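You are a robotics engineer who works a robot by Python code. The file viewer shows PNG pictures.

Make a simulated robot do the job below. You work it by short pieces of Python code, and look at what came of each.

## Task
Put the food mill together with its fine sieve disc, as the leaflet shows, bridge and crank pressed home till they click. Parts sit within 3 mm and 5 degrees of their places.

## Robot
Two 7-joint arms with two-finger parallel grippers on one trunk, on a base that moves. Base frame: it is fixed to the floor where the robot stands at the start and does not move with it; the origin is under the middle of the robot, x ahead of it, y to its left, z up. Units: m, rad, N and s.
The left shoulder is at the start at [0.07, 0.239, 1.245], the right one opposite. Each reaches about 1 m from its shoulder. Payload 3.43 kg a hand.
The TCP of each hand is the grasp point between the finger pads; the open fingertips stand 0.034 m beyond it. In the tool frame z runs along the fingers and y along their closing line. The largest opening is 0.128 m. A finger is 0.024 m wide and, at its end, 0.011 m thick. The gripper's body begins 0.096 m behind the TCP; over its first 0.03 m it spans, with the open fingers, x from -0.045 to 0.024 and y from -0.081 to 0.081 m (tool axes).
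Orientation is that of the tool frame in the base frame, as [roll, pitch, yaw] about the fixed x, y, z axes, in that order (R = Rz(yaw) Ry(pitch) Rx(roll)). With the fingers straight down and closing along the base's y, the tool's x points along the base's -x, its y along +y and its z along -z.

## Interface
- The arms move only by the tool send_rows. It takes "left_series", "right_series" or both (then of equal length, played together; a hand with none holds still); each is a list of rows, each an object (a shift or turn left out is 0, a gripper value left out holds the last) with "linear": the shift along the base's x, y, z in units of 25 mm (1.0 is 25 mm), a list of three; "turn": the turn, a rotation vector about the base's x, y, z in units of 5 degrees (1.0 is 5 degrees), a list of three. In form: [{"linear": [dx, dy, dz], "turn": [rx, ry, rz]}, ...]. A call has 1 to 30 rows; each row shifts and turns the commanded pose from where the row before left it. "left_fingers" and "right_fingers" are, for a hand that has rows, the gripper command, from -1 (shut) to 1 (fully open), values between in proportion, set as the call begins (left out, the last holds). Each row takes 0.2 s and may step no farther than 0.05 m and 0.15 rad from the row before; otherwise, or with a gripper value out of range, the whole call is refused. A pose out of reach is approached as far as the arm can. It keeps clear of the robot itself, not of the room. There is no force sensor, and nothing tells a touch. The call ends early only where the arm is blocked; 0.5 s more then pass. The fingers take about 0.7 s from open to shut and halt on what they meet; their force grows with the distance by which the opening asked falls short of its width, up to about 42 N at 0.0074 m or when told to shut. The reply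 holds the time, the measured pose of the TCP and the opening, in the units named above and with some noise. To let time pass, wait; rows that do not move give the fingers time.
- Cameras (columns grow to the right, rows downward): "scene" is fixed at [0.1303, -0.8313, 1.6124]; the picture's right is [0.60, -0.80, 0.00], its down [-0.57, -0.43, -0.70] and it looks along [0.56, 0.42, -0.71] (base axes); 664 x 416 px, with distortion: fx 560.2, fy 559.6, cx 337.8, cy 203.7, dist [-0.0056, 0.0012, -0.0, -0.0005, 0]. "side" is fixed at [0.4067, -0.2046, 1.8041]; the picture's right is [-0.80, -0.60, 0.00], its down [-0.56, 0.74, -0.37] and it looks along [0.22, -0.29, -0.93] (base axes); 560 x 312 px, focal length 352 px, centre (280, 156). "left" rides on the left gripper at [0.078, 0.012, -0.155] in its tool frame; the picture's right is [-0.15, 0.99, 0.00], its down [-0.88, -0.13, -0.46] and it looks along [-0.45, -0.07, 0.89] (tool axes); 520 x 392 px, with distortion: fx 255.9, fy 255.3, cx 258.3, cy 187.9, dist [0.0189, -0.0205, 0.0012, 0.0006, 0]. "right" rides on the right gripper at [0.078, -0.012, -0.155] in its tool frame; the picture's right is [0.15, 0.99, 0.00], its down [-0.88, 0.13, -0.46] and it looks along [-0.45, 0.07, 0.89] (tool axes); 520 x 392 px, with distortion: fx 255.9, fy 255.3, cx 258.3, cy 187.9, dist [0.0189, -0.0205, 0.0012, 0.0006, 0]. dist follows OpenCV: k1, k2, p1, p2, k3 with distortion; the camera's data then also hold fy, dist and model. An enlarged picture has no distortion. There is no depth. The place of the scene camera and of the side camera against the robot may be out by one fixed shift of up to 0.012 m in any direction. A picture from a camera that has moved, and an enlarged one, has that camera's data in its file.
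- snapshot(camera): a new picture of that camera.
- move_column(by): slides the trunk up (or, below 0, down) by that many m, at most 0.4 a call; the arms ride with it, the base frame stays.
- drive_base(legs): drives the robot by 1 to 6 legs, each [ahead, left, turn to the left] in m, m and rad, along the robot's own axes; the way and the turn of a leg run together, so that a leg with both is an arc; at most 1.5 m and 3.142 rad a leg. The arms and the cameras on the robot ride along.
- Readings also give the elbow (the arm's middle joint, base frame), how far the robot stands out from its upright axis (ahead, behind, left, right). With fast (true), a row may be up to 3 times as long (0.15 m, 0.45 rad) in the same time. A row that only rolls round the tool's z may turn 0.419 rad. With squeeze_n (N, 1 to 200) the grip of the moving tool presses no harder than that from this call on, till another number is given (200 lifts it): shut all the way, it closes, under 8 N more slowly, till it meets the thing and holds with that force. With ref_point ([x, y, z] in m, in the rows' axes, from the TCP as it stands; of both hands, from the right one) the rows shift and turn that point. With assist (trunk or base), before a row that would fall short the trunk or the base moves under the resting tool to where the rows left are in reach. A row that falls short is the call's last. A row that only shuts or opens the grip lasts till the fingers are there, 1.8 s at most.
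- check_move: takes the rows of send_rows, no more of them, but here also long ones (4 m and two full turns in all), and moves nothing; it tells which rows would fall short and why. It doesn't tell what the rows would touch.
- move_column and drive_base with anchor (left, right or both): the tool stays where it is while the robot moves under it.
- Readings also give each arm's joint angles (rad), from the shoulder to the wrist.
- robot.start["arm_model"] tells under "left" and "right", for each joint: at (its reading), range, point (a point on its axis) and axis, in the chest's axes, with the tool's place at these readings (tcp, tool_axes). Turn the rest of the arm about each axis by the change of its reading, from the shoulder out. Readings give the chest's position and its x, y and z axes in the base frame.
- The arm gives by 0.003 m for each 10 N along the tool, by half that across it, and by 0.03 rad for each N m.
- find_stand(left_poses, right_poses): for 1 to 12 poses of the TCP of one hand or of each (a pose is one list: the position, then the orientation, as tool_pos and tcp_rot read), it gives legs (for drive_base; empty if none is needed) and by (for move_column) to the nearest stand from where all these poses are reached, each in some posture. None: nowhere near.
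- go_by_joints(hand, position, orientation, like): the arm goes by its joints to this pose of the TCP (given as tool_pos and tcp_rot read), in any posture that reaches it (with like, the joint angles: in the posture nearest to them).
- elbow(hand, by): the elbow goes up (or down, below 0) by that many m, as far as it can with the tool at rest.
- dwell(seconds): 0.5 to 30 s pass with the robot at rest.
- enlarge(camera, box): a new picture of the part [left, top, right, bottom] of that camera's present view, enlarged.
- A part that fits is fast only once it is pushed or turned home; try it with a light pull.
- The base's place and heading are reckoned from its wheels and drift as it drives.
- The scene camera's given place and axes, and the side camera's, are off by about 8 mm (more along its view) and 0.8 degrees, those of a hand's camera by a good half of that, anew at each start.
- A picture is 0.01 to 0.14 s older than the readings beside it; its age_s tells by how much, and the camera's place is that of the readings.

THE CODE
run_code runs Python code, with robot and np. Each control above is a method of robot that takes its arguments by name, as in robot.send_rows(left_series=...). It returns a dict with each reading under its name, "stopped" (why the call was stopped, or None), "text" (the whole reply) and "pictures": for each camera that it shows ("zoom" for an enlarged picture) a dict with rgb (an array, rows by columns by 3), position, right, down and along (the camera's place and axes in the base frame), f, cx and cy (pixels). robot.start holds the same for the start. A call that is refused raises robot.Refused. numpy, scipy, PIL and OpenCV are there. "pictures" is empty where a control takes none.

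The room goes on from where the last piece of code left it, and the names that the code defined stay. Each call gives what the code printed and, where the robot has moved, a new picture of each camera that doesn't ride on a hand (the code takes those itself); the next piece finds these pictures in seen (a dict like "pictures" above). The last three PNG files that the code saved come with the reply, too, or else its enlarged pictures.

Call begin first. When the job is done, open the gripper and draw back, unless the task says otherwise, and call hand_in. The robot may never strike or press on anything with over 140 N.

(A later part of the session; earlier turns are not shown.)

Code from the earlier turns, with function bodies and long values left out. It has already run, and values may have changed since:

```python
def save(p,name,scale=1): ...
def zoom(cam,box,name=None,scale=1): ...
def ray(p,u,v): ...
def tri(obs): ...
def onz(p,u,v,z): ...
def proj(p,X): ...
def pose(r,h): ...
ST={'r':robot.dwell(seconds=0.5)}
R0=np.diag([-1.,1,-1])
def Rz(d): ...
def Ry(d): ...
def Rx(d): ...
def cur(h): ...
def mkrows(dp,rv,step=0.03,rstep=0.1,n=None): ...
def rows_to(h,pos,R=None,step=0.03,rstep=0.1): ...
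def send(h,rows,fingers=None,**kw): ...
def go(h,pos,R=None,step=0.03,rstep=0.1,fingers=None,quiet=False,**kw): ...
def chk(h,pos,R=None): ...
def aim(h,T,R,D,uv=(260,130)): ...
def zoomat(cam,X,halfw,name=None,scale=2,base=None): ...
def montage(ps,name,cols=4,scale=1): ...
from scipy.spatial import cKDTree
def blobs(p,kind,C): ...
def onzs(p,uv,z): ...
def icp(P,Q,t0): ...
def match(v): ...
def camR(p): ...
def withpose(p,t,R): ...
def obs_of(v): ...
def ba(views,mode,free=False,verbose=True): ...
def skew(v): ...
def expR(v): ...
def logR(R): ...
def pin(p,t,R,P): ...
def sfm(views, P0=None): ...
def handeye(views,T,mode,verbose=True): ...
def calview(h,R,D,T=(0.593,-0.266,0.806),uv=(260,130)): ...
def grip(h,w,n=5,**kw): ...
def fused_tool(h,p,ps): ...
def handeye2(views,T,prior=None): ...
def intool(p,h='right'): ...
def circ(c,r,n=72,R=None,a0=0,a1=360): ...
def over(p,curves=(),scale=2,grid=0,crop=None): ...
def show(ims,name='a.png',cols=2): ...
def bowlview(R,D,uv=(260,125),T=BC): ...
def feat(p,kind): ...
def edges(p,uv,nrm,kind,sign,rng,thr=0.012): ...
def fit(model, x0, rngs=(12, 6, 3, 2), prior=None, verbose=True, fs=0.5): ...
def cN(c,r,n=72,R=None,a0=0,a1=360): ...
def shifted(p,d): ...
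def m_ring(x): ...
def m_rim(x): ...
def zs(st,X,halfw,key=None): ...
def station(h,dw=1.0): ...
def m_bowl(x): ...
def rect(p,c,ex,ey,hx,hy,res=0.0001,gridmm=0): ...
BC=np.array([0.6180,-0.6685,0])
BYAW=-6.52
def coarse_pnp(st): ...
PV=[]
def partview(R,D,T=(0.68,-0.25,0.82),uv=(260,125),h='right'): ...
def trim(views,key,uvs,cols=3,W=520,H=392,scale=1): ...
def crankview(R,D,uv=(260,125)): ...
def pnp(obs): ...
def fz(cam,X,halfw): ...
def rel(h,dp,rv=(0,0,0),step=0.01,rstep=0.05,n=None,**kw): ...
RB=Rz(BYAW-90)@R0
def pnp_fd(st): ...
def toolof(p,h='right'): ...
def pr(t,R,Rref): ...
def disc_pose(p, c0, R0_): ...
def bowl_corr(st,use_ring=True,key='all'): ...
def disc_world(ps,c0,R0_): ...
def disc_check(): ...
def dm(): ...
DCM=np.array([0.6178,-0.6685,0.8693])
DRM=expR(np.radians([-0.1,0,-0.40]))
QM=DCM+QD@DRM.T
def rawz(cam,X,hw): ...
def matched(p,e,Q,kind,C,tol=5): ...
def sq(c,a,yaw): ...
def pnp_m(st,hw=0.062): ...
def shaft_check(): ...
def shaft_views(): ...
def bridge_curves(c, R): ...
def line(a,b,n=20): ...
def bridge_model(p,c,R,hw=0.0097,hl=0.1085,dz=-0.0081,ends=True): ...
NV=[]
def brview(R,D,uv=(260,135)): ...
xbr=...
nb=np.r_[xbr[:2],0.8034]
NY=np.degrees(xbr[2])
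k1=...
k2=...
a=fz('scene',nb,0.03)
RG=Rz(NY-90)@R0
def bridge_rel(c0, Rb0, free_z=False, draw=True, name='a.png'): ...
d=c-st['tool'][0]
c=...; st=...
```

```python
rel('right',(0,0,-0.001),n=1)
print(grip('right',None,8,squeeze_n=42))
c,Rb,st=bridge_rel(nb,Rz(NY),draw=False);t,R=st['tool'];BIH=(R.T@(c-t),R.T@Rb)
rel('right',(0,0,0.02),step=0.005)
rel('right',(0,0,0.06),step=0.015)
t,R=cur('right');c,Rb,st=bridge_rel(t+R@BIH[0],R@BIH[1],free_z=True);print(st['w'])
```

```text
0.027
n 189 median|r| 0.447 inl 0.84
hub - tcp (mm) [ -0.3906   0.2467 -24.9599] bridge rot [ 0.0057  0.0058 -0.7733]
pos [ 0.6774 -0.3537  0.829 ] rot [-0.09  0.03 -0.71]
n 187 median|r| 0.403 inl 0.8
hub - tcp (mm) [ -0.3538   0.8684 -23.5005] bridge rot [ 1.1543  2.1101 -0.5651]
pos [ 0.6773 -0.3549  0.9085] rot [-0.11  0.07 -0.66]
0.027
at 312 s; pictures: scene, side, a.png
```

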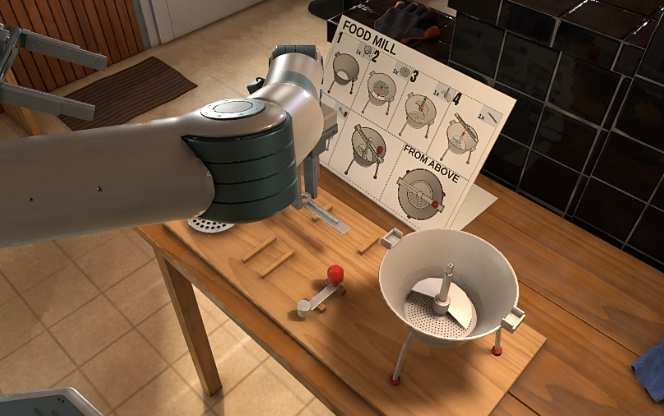

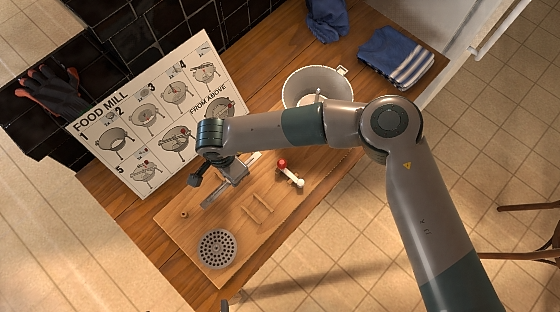

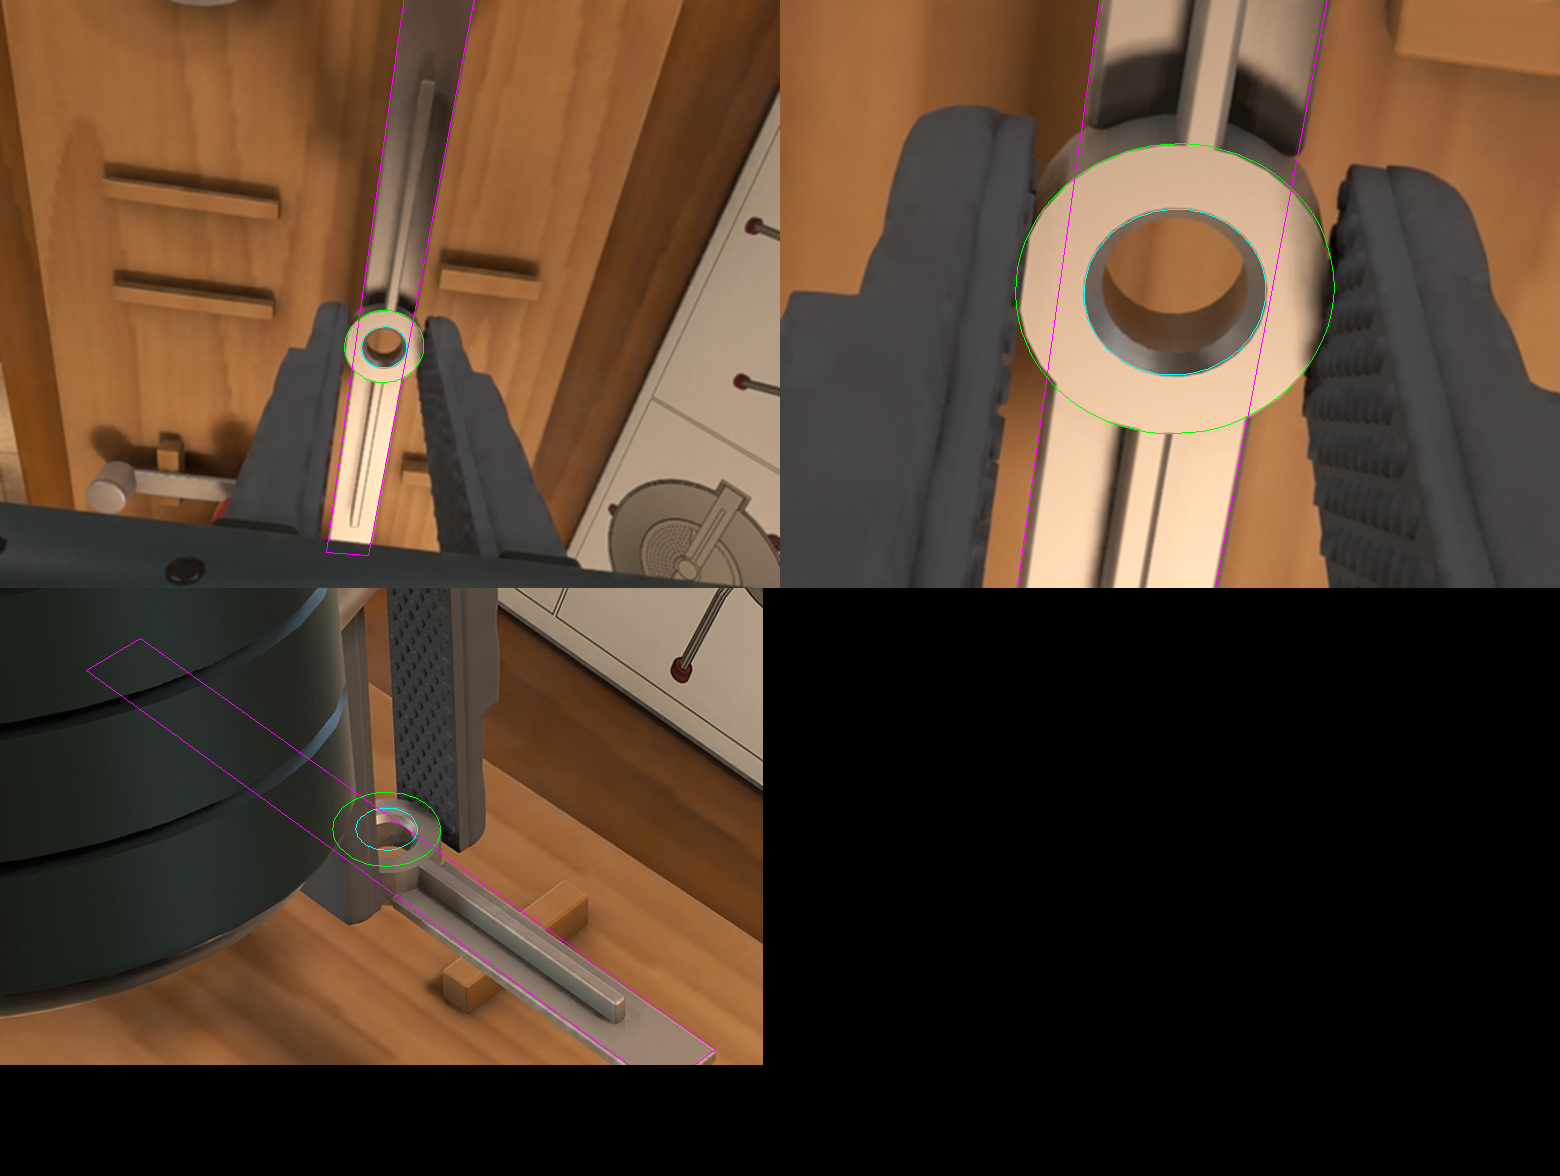

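```python
rel('right',(0,0,0.16),step=0.02)
Rt=Rz(BYAW)@BIH[1].T;print(np.degrees(logR(Rt@RB.T)),Rt@BIH[0])
tgt=np.array([0.6179,-0.6685,0.966])-Rt@BIH[0]
go('right',tgt+[0,0,0.078],Rt,step=0.025)
go('right',tgt+[0,0,0.035],Rt,step=0.01)
eyb=Rz(BYAW)[:,1];exb=Rz(BYAW)[:,0]
def pocket_curves():
    o=[]
    for sg in (1,-1):
        o.append(np.array([BC+exb*a+eyb*sg*b+[0,0,0.954] for a,b in ((0.0105,0.0938),(0.0105,0.1094),(-0.0105,0.1094),(-0.0105,0.0938))]))
    return o
def bridge_check(name='a.png'):
    st=station('right');e=pnp_m(st);q=shifted(st['fd'],e);t,R=toolof(q);pr(*st['tool'],RB);pr(t,R,RB)
    c=t+R@BIH[0];Rb=R@BIH[1];print('hub top',c,'rot',np.degrees(logR(Rb@Rz(-BYAW))),'w',st['w'])
    cv=bridge_curves(c,Rb)+pocket_curves()+[sq([*DCM[:2],0.9827],0.0058,-6.5)]
    P1=BC+eyb*0.103+[0,0,0.962];P2=BC-eyb*0.103+[0,0,0.962]
    ims=[over(shifted(zs(st,c,0.022),e),cv,1.2),over(shifted(zs(st,P1,0.022),e),cv,1.2),over(fz('side',P1,0.02),cv,1.15),
         over(fz('scene',P1,0.02),cv,1),over(fz('scene',c,0.02),cv,1),over(fz('scene',P2,0.02),cv,1)]
    show(ims,name,3);return c,Rb
c,Rb=bridge_check()
```

```text
[-0.0956  0.0242  0.0626] [-0.0004  0.0002 -0.025 ]
right [ 0.6204 -0.6705  1.0673] err mm [ 2.1 -1.8 -1.7] rot err [-0.12  0.15 -0.12] w 0.027
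right [ 0.6178 -0.6675  1.0278] err mm [-0.5  1.2  1.8] rot err [ 0.2  -0.13  0.22] w 0.027
corr [-0.0005  0.2106  0.1709  0.2446  0.0863  0.4576] 29 0.18744372148584415
pos [ 0.6175 -0.6671  1.0273] rot [ 0.14 -0.07  0.29]
pos [ 0.6175 -0.6668  1.0274] rot [ 0.16 -0.06  0.32]
hub top [ 0.6172 -0.6665  1.0025] rot [ 0.2532 -0.0871  0.2546] w 0.027
at 320 s; pictures: scene, side, a.png
```

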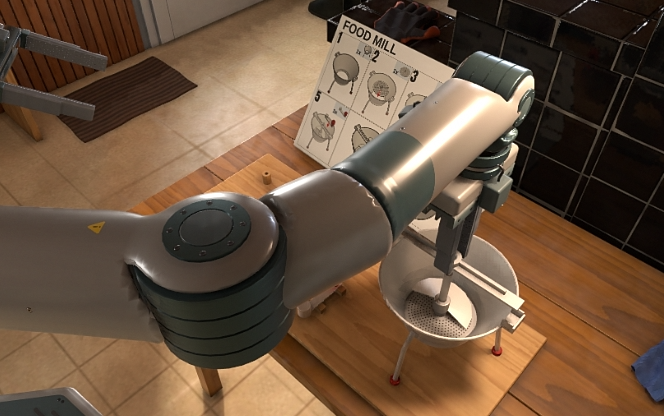

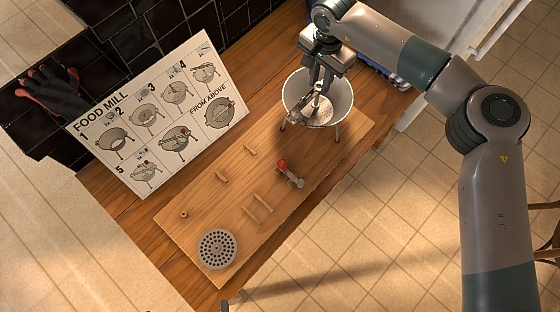

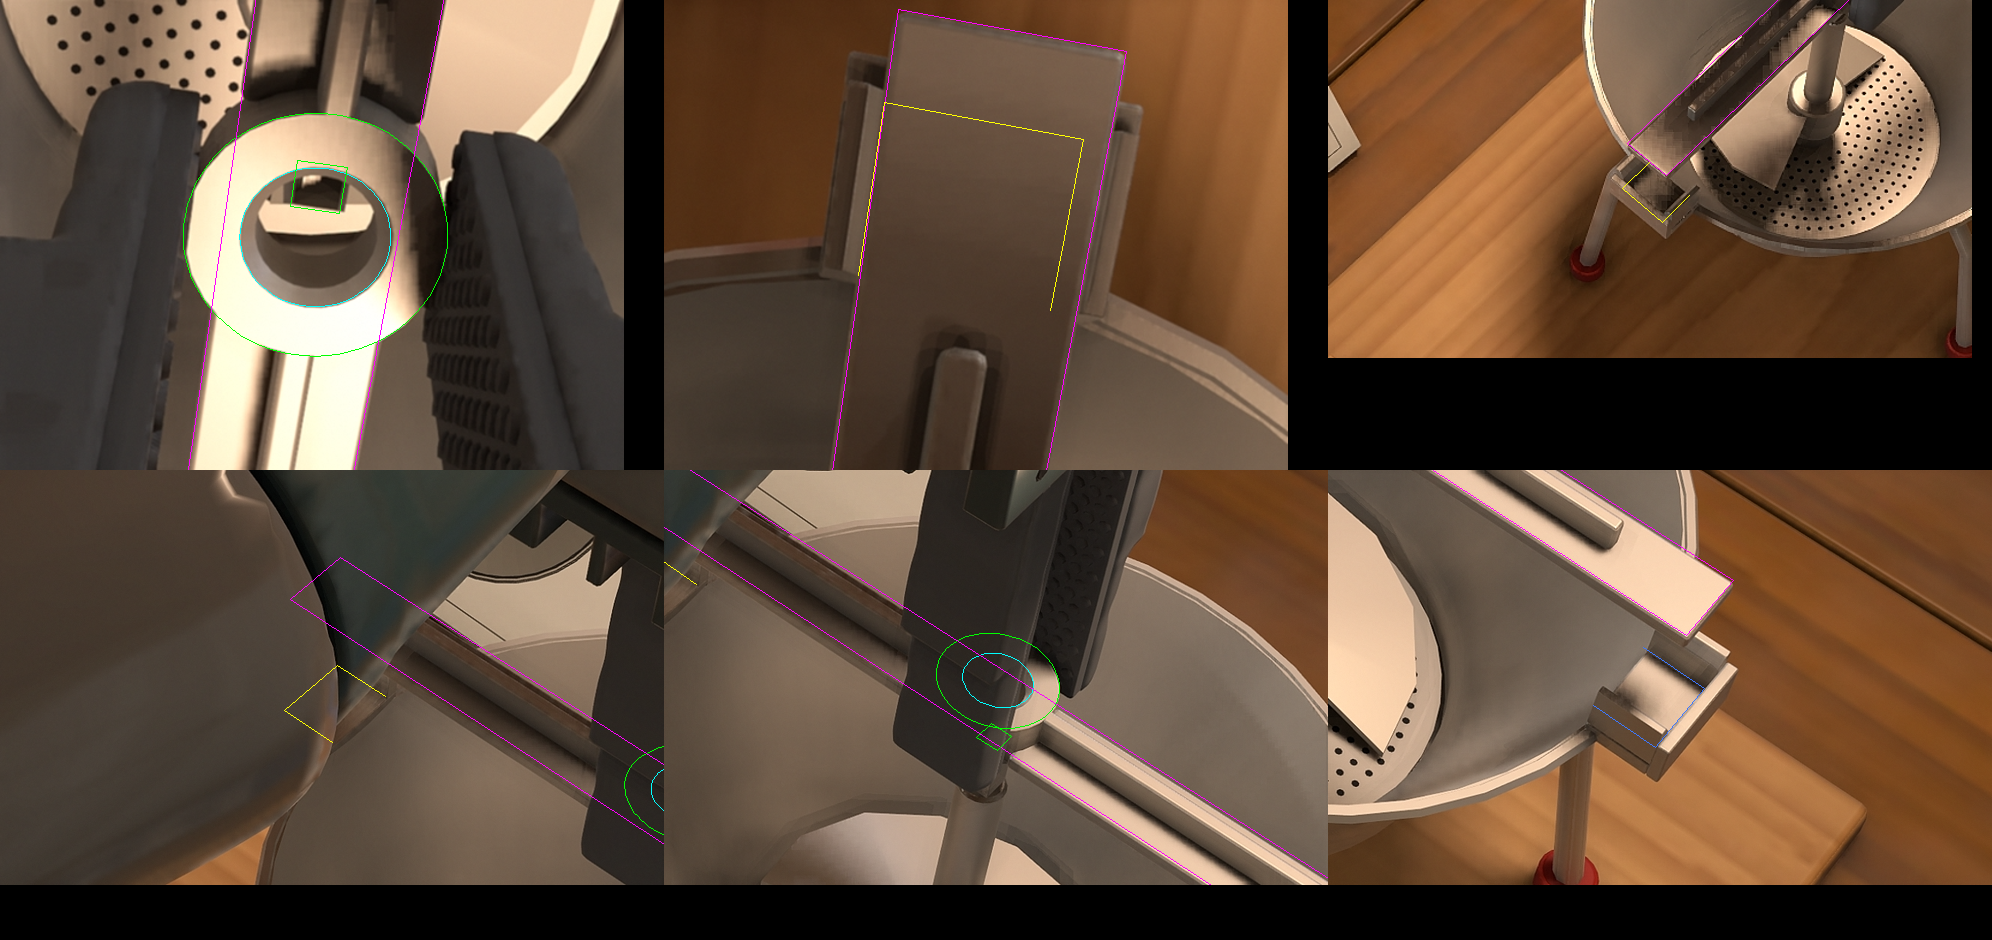

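```python
def bridge_to(z,c,Rb,gain=1.0,step=0.003):
    d=np.array([0.6179,-0.6685,z])-c;d[:2]*=gain;rv=-logR(Rb@Rz(-BYAW))*gain
    rel('right',d+np.cross(rv,[0,0,0.025]),rv=rv,step=step)
bridge_to(0.998,c,Rb)
c,Rb=bridge_check()
if np.linalg.norm(c[:2]-[0.6179,-0.6685])<0.0012:
    bridge_to(0.981,c,Rb,0.8)
    c,Rb=bridge_check()
```

```text
corr [ 0.0026 -0.2284  0.0138 -0.0466  0.0395  0.3664] 28 0.1888063944220638
pos [ 0.6182 -0.6688  1.0219] rot [-0.32 -0.14 -0.03]
pos [ 0.6183 -0.669   1.0219] rot [-0.32 -0.14 -0.01]
hub top [ 0.6179 -0.6688  0.997 ] rot [-0.2246 -0.1623 -0.0742] w 0.027
corr [ 0.2295  0.2325  0.3473  0.0494  0.1175 -0.5583] 28 0.32555203088035317
pos [ 0.6183 -0.6688  1.0059] rot [-0.3   0.07  0.05]
pos [ 0.6185 -0.6686  1.0063] rot [-0.29  0.07  0.01]
hub top [ 0.618  -0.6684  0.9813] rot [-0.197   0.0476 -0.0477] w 0.027
at 325 s; pictures: scene, side, a.png
```

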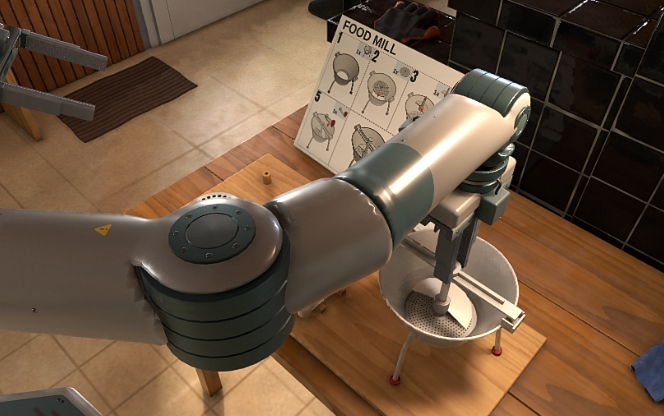

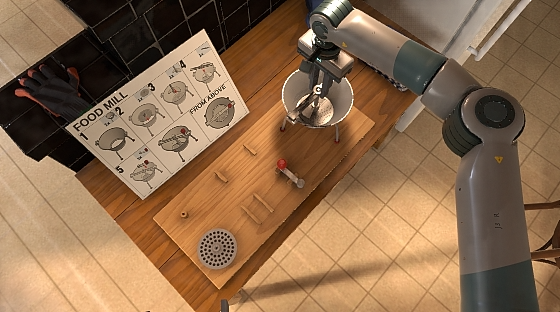

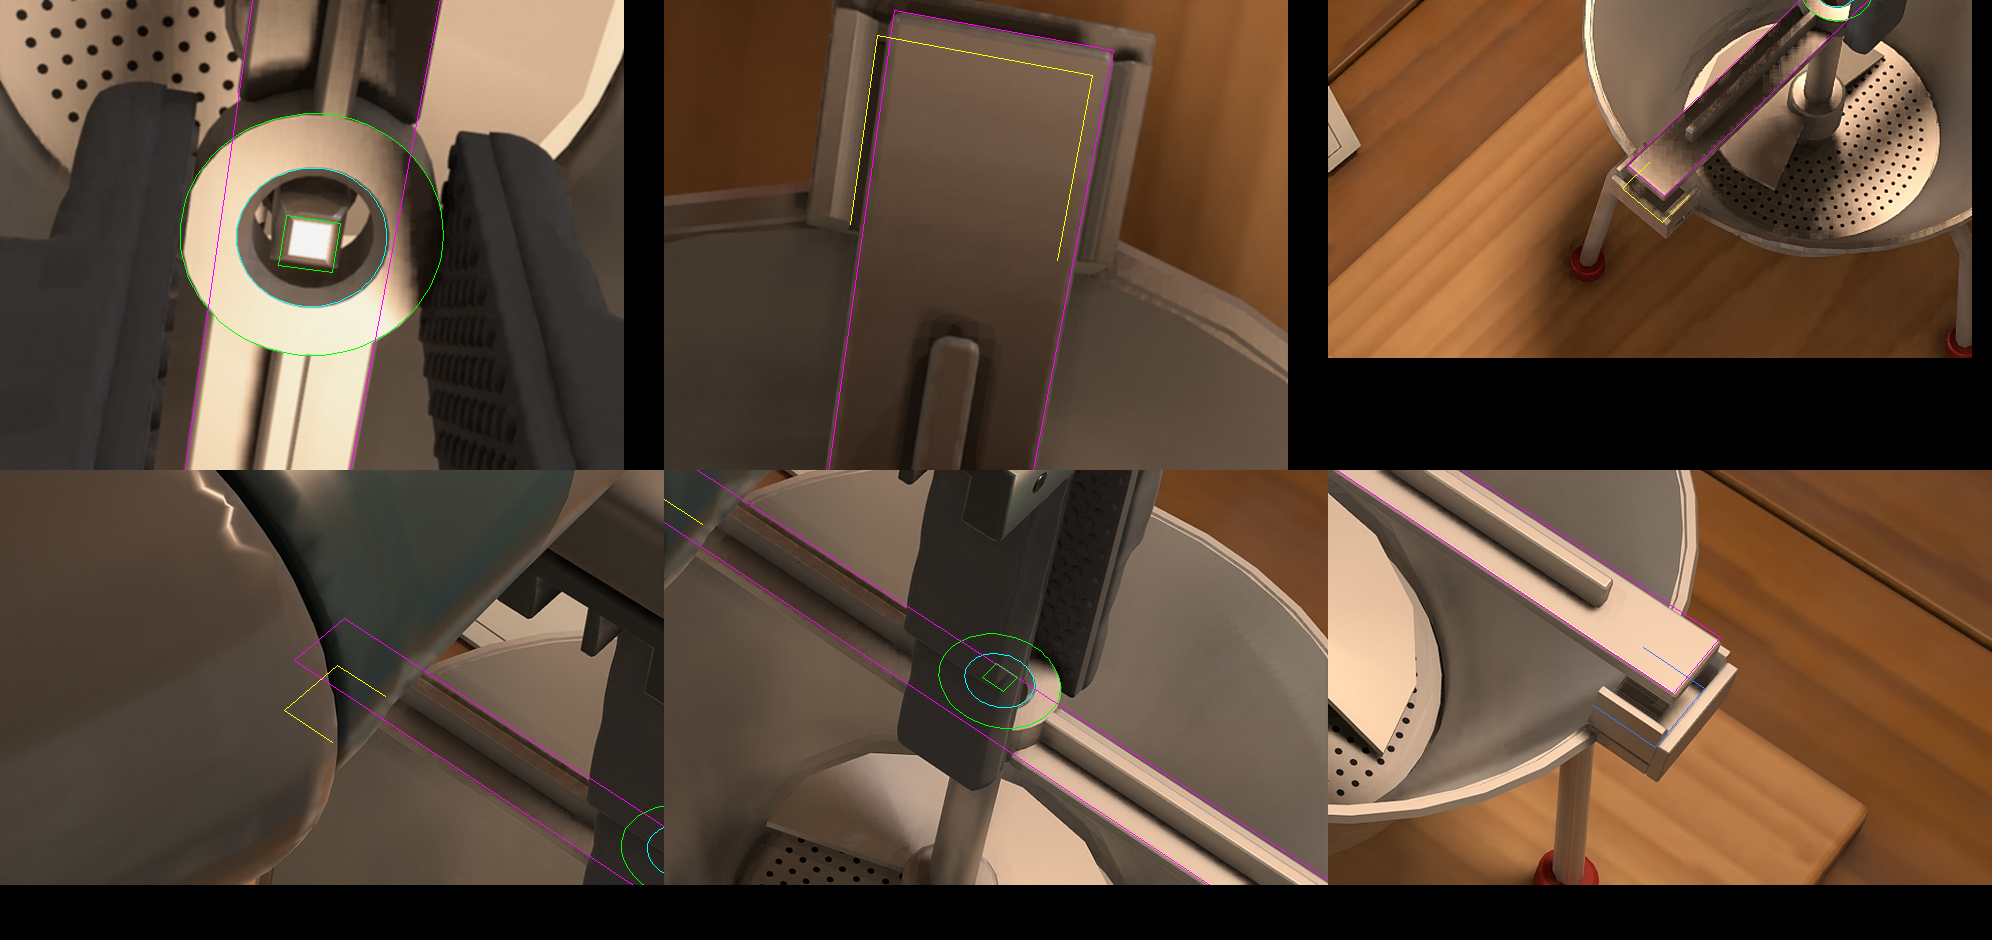

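```python
rel('right',(-0.0001,0,-0.009),step=0.0015)
c,Rb=bridge_check()
```

```text
corr [-0.324  -0.0757  0.1521  0.0816  0.2748 -0.596 ] 27 0.25194097291840006
pos [ 0.6182 -0.6687  0.9968] rot [-0.26  0.05  0.01]
pos [ 0.6178 -0.6688  0.997 ] rot [-0.25  0.07 -0.03]
hub top [ 0.6174 -0.6686  0.972 ] rot [-0.1578  0.0455 -0.091 ] w 0.027
at 327 s; pictures: scene, side, a.png
```

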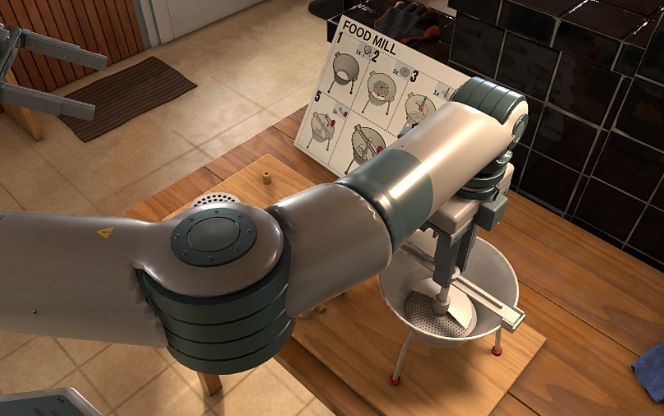

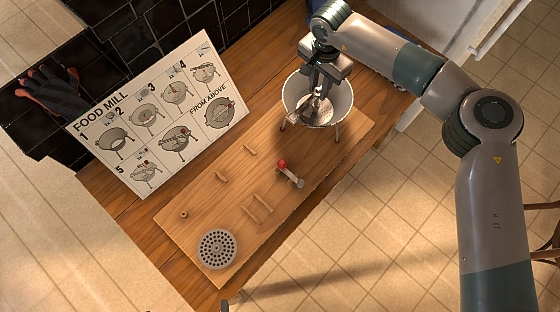

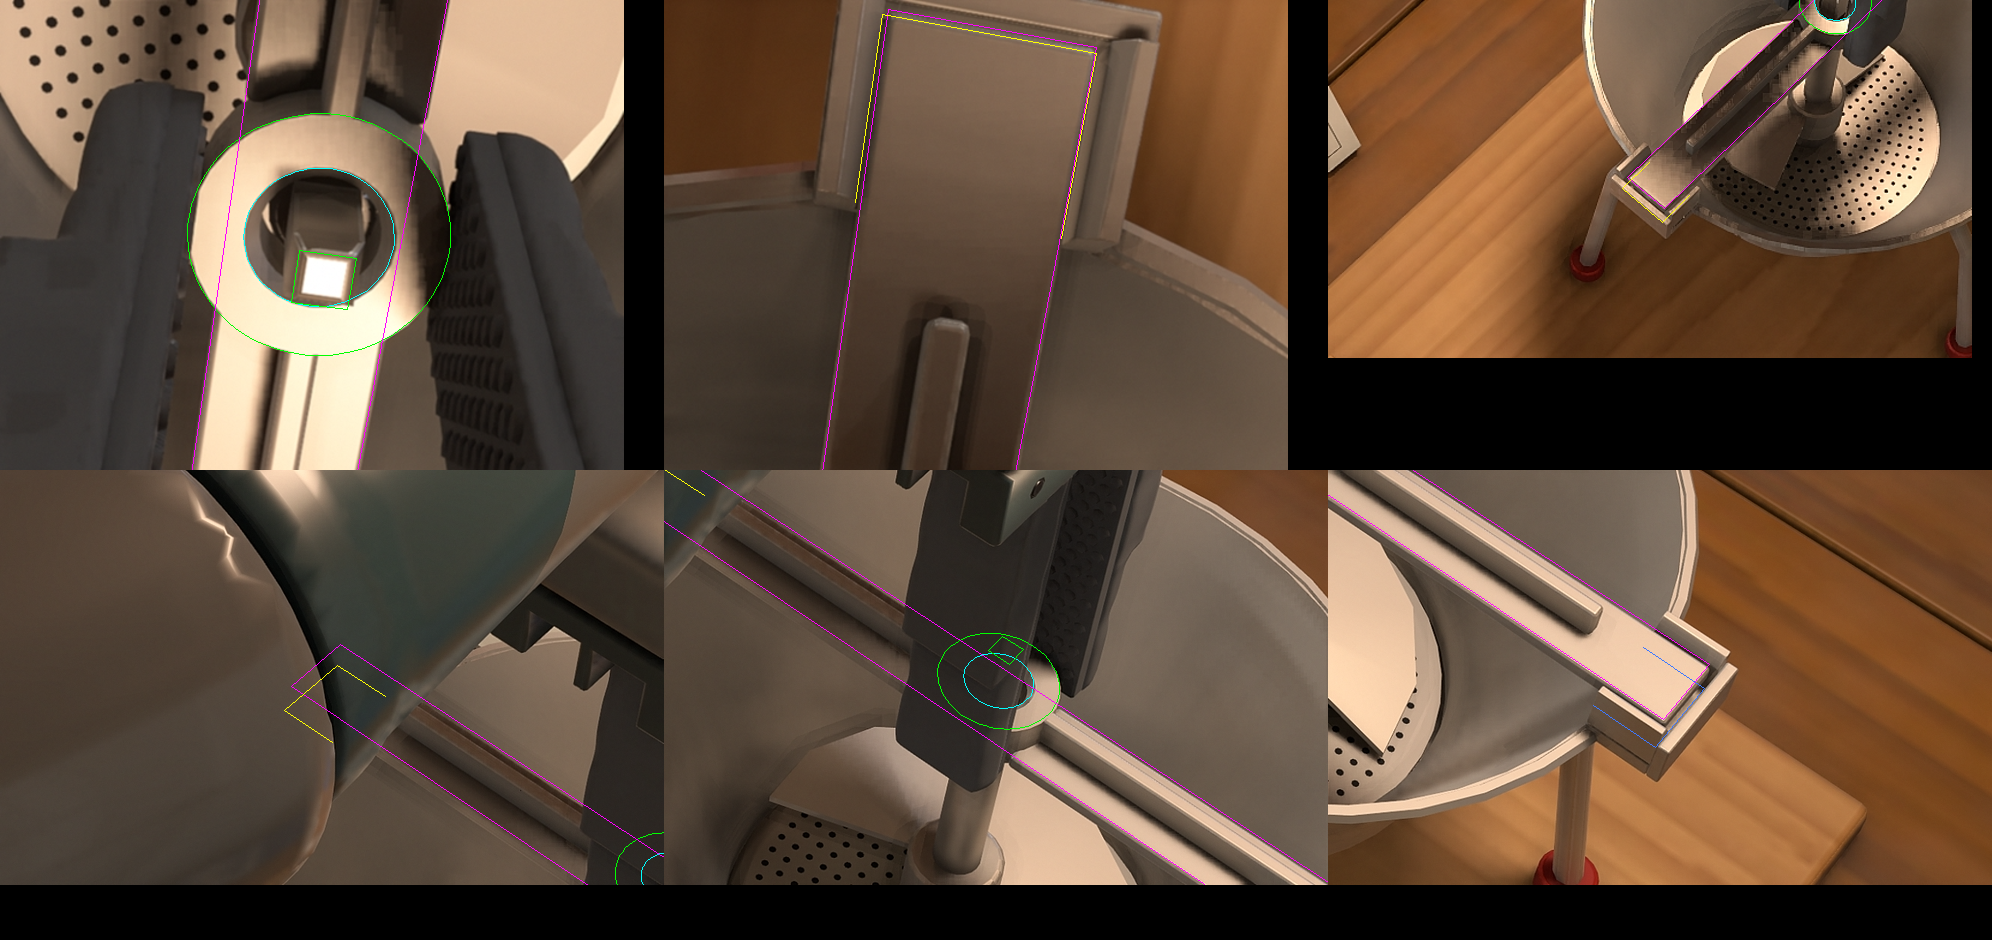

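```python
import io,contextlib
def quiet(f,*a,**k):
    with contextlib.redirect_stdout(io.StringIO()): return f(*a,**k)
def vis_tool():
    st=station('right',0.5);e=quiet(pnp_m,st);return toolof(shifted(st['fd'],e)),st
cmd=0.972
for i in range(6):
    r=rel('right',(0.0002 if i==0 else 0,0,-0.002),n=2);cmd-=0.002
    (t,R),st=vis_tool();c=t+R@BIH[0]
    print('cmd %.4f'%cmd,'hub',c,'rot',np.round(np.degrees(logR(R@BIH[1]@Rz(-BYAW))),2),st['w'],r['stopped'])
c,Rb=bridge_check()
```

```text
cmd 0.9700 hub [ 0.6181 -0.6687  0.9699] rot [-0.21  0.07 -0.08] 0.027 None
cmd 0.9680 hub [ 0.6183 -0.6683  0.9677] rot [-0.17  0.03 -0.1 ] 0.027 None
cmd 0.9660 hub [ 0.6185 -0.6682  0.9662] rot [-0.17  0.05 -0.09] 0.027 None
cmd 0.9640 hub [ 0.6184 -0.668   0.9661] rot [-0.11 -0.09 -0.08] 0.027 None
cmd 0.9620 hub [ 0.6179 -0.669   0.9661] rot [-0.14 -0.06 -0.11] 0.027 None
cmd 0.9600 hub [ 0.6178 -0.6689  0.9662] rot [-0.17 -0.03 -0.1 ] 0.027 None
corr [-0.2809  0.4862 -0.5241  0.6473  0.2631  0.8798] 27 0.2434448230018897
pos [ 0.6185 -0.6697  0.9916] rot [-0.3   0.04 -0.09]
pos [ 0.6183 -0.6691  0.9911] rot [-0.26  0.06 -0.04]
hub top [ 0.6179 -0.669   0.9661] rot [-0.1665  0.0341 -0.1043] w 0.027
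at 335 s; pictures: scene, side, a.png
```

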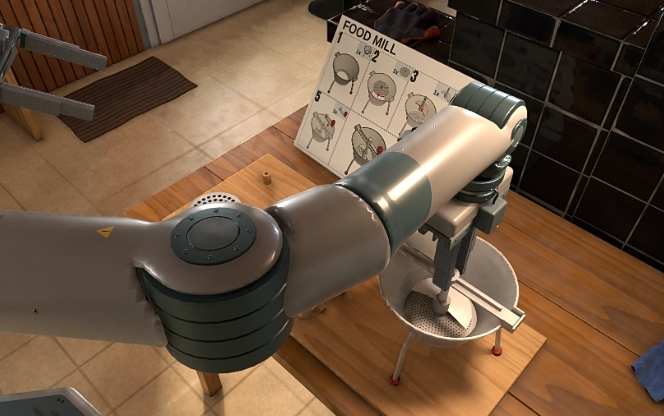

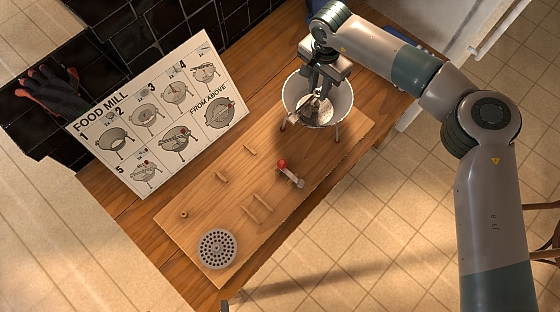

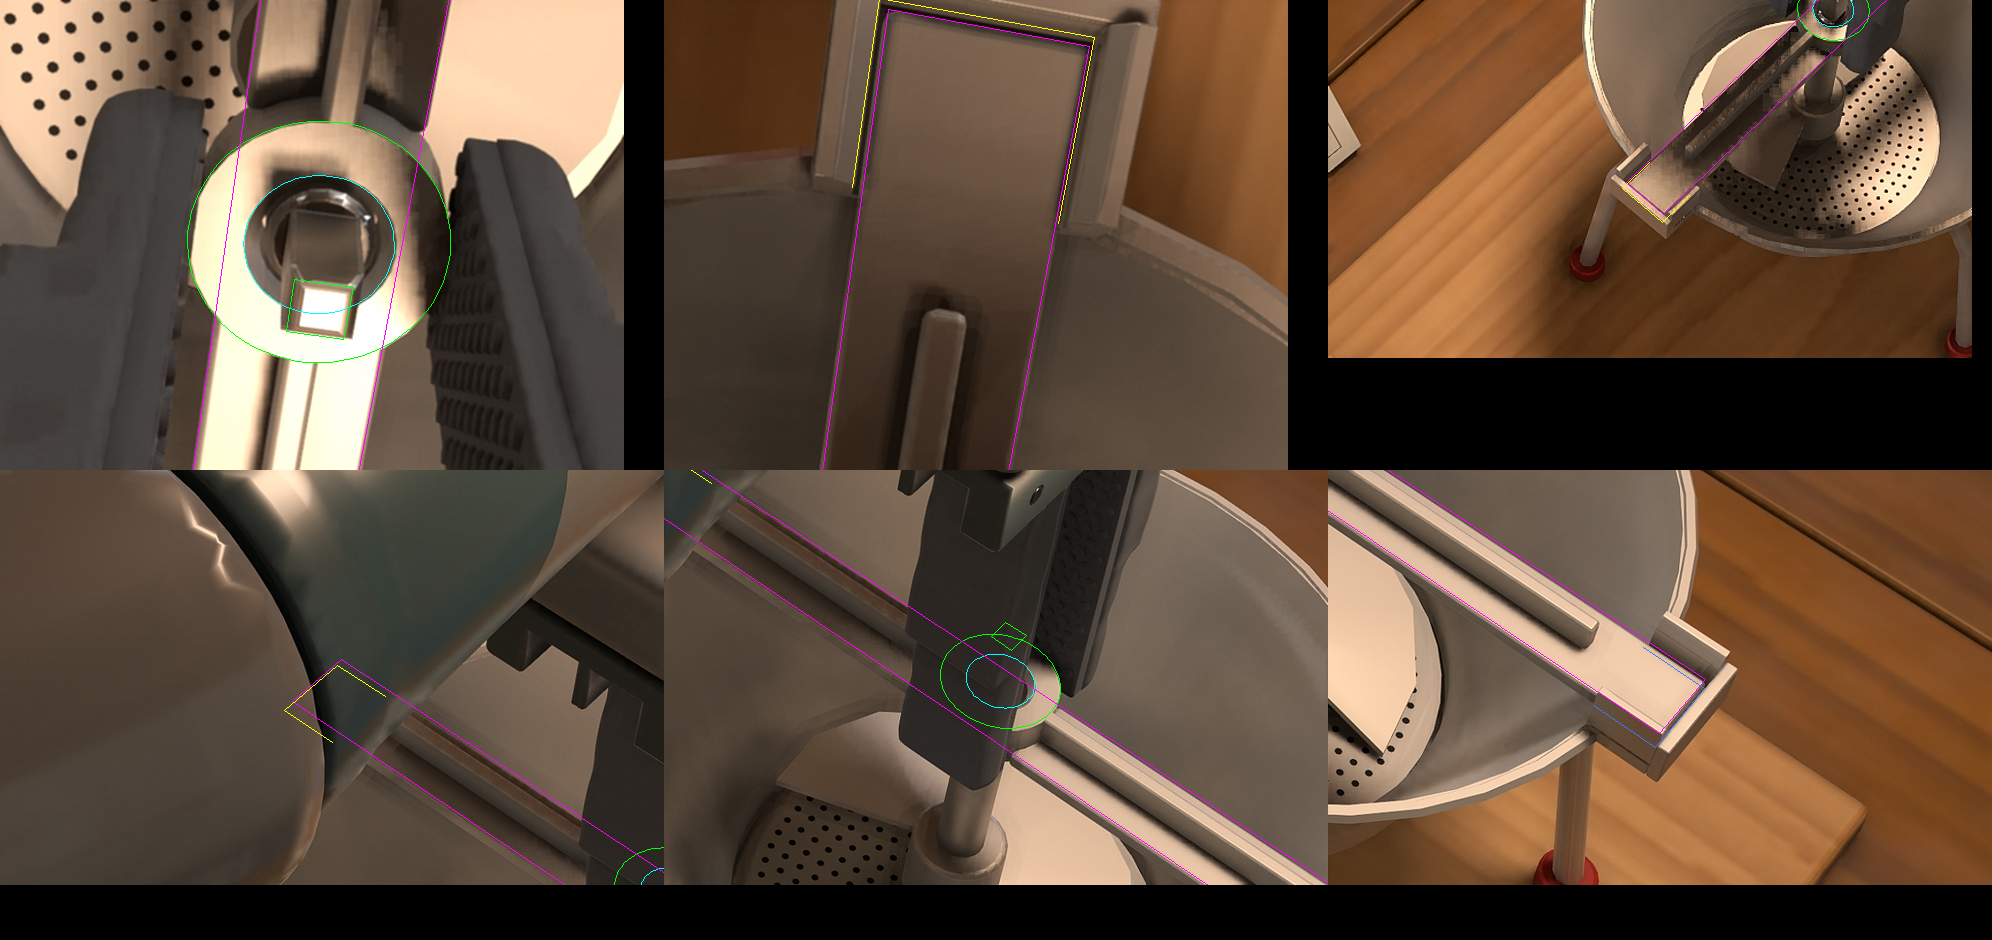

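```python
P2=BC-eyb*0.103+[0,0,0.962];P1=BC+eyb*0.103+[0,0,0.962]
def disc_z():
    a=fz('scene',DCM,0.055);b=blobs(a,'fd',DCM);uv=proj(a,QM);d,j=cKDTree(uv).query(b);ok=d<9
    dv=np.median(b[ok]-uv[j[ok]],0);pz=(proj(a,DCM+[0,0,0.001])-proj(a,DCM))[0]
    return np.round(dv,2),round(float(dv@pz/(pz@pz)),2)
def log(tag):
    (t,R),st=vis_tool();c=t+R@BIH[0];r=ST['r']
    print(tag,'cmd %.4f'%cmd,'hub(rel disc)',c,'arm z %.4f'%(st['tool'][0][2]-0.025),'disc shift px, mm',disc_z(),r['right_joint angles'],r['chest position'])
log('now')
rel('right',(0,0,-0.004),n=3);cmd-=0.004;log('press')
A0=fz('scene',P2,0.02)
for i in range(3):
    rel('right',(0,0,0.002),n=2);cmd+=0.002;log('ease')
    if cur('right')[0][2]>0.9925: break
```

```text
now cmd 0.9600 hub(rel disc) [ 0.6179 -0.669   0.9662] arm z 0.9666 disc shift px, mm (array([-0.13, -0.11]), 0.03) [1.649, 1.129, -1.754, 1.072, -1.492, 1.485, -1.52] [0.0034, -0.0007, 1.2443]
press cmd 0.9560 hub(rel disc) [ 0.6179 -0.669   0.9661] arm z 0.9666 disc shift px, mm (array([-0.15, -0.14]), 0.04) [1.646, 1.129, -1.754, 1.07, -1.494, 1.48, -1.52] [0.0031, -0.0002, 1.2445]
ease cmd 0.9580 hub(rel disc) [ 0.6178 -0.669   0.9661] arm z 0.9666 disc shift px, mm (array([-0.16, -0.18]), 0.06) [1.648, 1.129, -1.752, 1.073, -1.494, 1.482, -1.518] [0.0036, -0.0006, 1.2445]
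ease cmd 0.9600 hub(rel disc) [ 0.6179 -0.669   0.9662] arm z 0.9666 disc shift px, mm (array([-0.17, -0.23]), 0.08) [1.648, 1.131, -1.752, 1.075, -1.496, 1.482, -1.517] [0.0038, -0.0008, 1.2444]
ease cmd 0.9620 hub(rel disc) [ 0.6178 -0.669   0.9662] arm z 0.9665 disc shift px, mm (array([-0.17, -0.26]), 0.1) [1.649, 1.133, -1.752, 1.08, -1.496, 1.484, -1.515] [0.0052, -0.0015, 1.2443]
at 340 s; pictures: scene, side, 683_zoom.png, 687_zoom.png, 688_zoom.png
```

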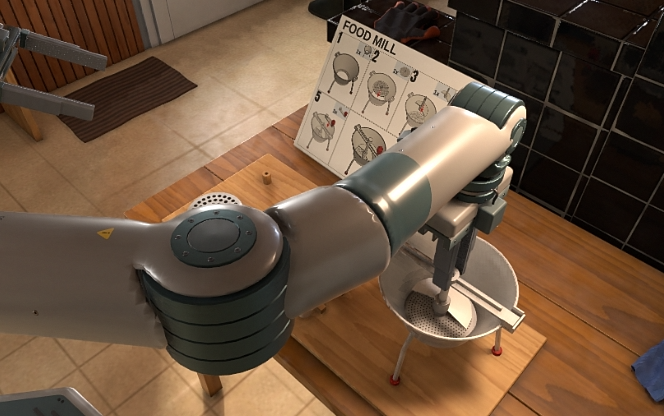

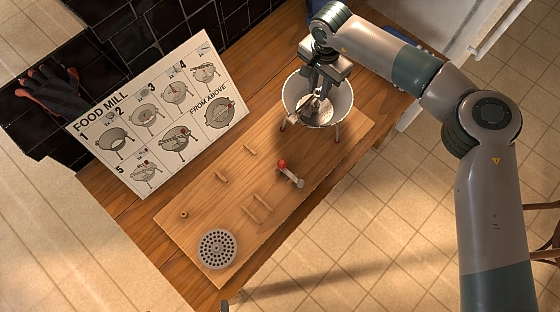

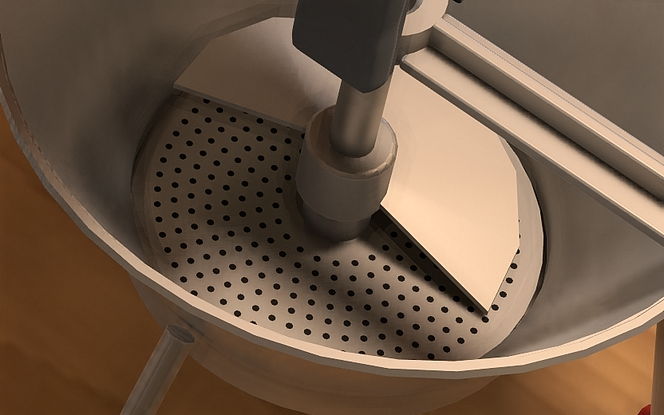

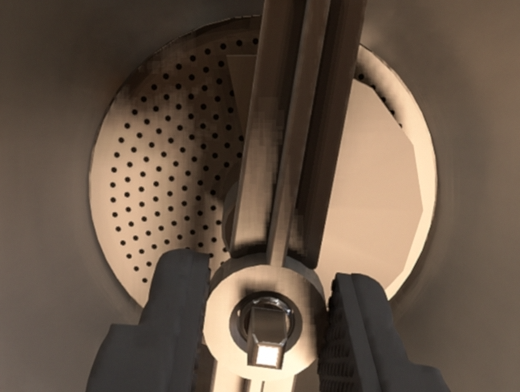

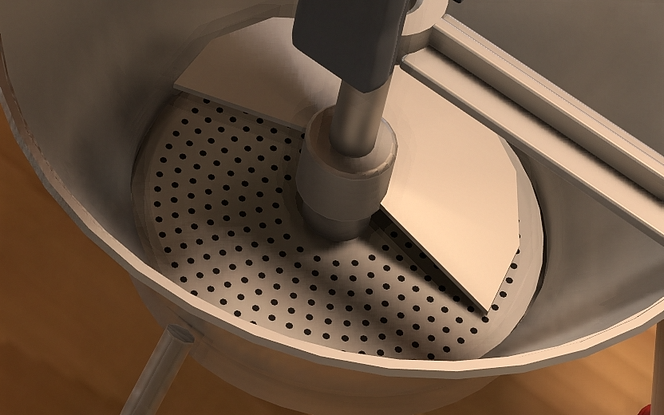

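```python
for i in range(4):
    rel('right',(0,0,0.002),n=2);cmd+=0.002;log('up')
    if cur('right')[0][2]>0.9935: break
A1=fz('scene',P2,0.02);F1=fz('scene',[0.52,-0.657,0.80],0.02)
show([over(A0,pocket_curves(),1.2),over(A1,pocket_curves(),1.2),over(F1,[],1.2)])
```

```text
up cmd 0.9640 hub(rel disc) [ 0.6178 -0.669   0.9661] arm z 0.9665 disc shift px, mm (array([-0.19, -0.28]), 0.11) [1.649, 1.134, -1.752, 1.084, -1.497, 1.484, -1.511] [0.0041, -0.0019, 1.2438]
up cmd 0.9660 hub(rel disc) [ 0.6179 -0.669   0.9661] arm z 0.9666 disc shift px, mm (array([-0.19, -0.31]), 0.12) [1.651, 1.136, -1.752, 1.087, -1.497, 1.485, -1.51] [0.0046, -0.0024, 1.2438]
up cmd 0.9680 hub(rel disc) [ 0.6179 -0.669   0.9661] arm z 0.9667 disc shift px, mm (array([ 0.  , -0.68]), 0.3) [1.653, 1.136, -1.751, 1.089, -1.499, 1.487, -1.508] [0.0051, -0.0029, 1.244]
up cmd 0.9700 hub(rel disc) [ 0.6182 -0.669   0.966 ] arm z 0.9684 disc shift px, mm (array([-0.15, -4.49]), 1.97) [1.655, 1.134, -1.751, 1.086, -1.497, 1.492, -1.511] [0.0053, -0.0033, 1.2442]
at 345 s; pictures: scene, side, a.png
```

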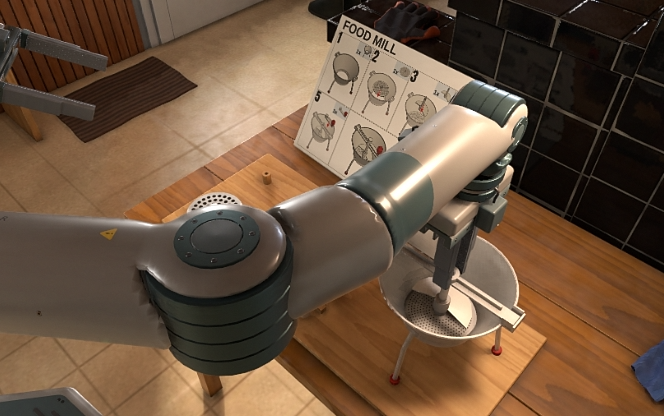

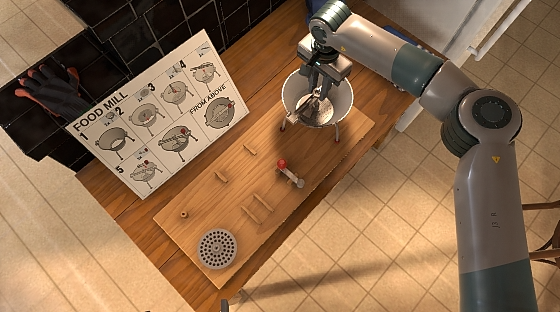

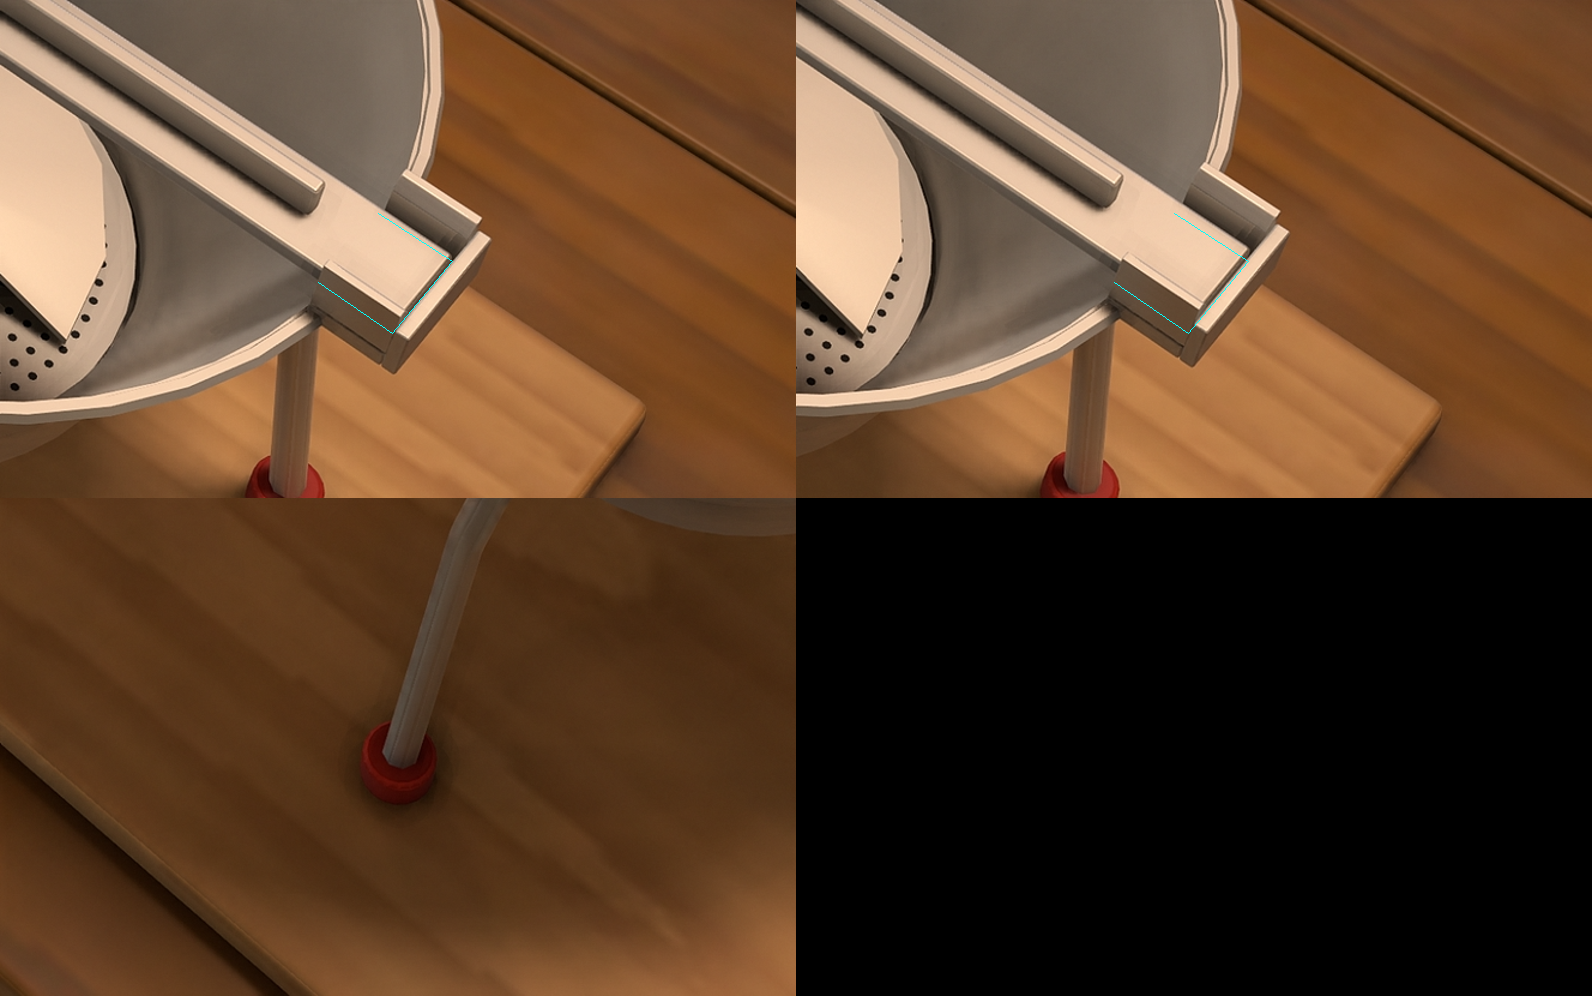

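```python
rel('right',(0,0,-0.005),n=5);cmd-=0.005;log('down')
print(grip('right',0.055,6))
rel('right',(0,0,0.05),step=0.01)
grip('right',0.1)
def remeasure_disc():
    global DCM,DRM,QM
    a=fz('scene',DCM,0.055);b=fz('side',DCM,0.06)
    c,Rd=disc_world([a,b],DCM,DRM);print('disc',c,np.degrees(logR(Rd)));return c,Rd
c_,Rd_=remeasure_disc()
SV=[shaft_views()]
a=fz('scene',[*DCM[:2],0.97],0.02)
show([rect(SV[0]['top'],[*DCM[:2],0.9825],exb,eyb,0.015,0.012,0.00005,2),rect(a,[*DCM[:2],0.9825],exb,eyb,0.015,0.012,0.00005,2),over(SV[0]['sh'],[],1.2),over(a,[],1)],'a.png')
```

```text
down cmd 0.9650 hub(rel disc) [ 0.6178 -0.6689  0.966 ] arm z 0.9653 disc shift px, mm (array([-1.18, -1.35]), 0.47) [1.648, 1.134, -1.749, 1.084, -1.497, 1.485, -1.511] [0.0043, -0.0011, 1.245]
0.0551
n [np.int64(39), np.int64(41)] 0.04006207636415127
disc [ 0.618  -0.668   0.8693] [ 0.0164 -0.0122 -0.3888]
corr [-0.025  -1.0389 -0.4329  0.1244 -0.0123  1.3756] 32 0.2067922117339549
at 352 s; pictures: scene, side, a.png
```

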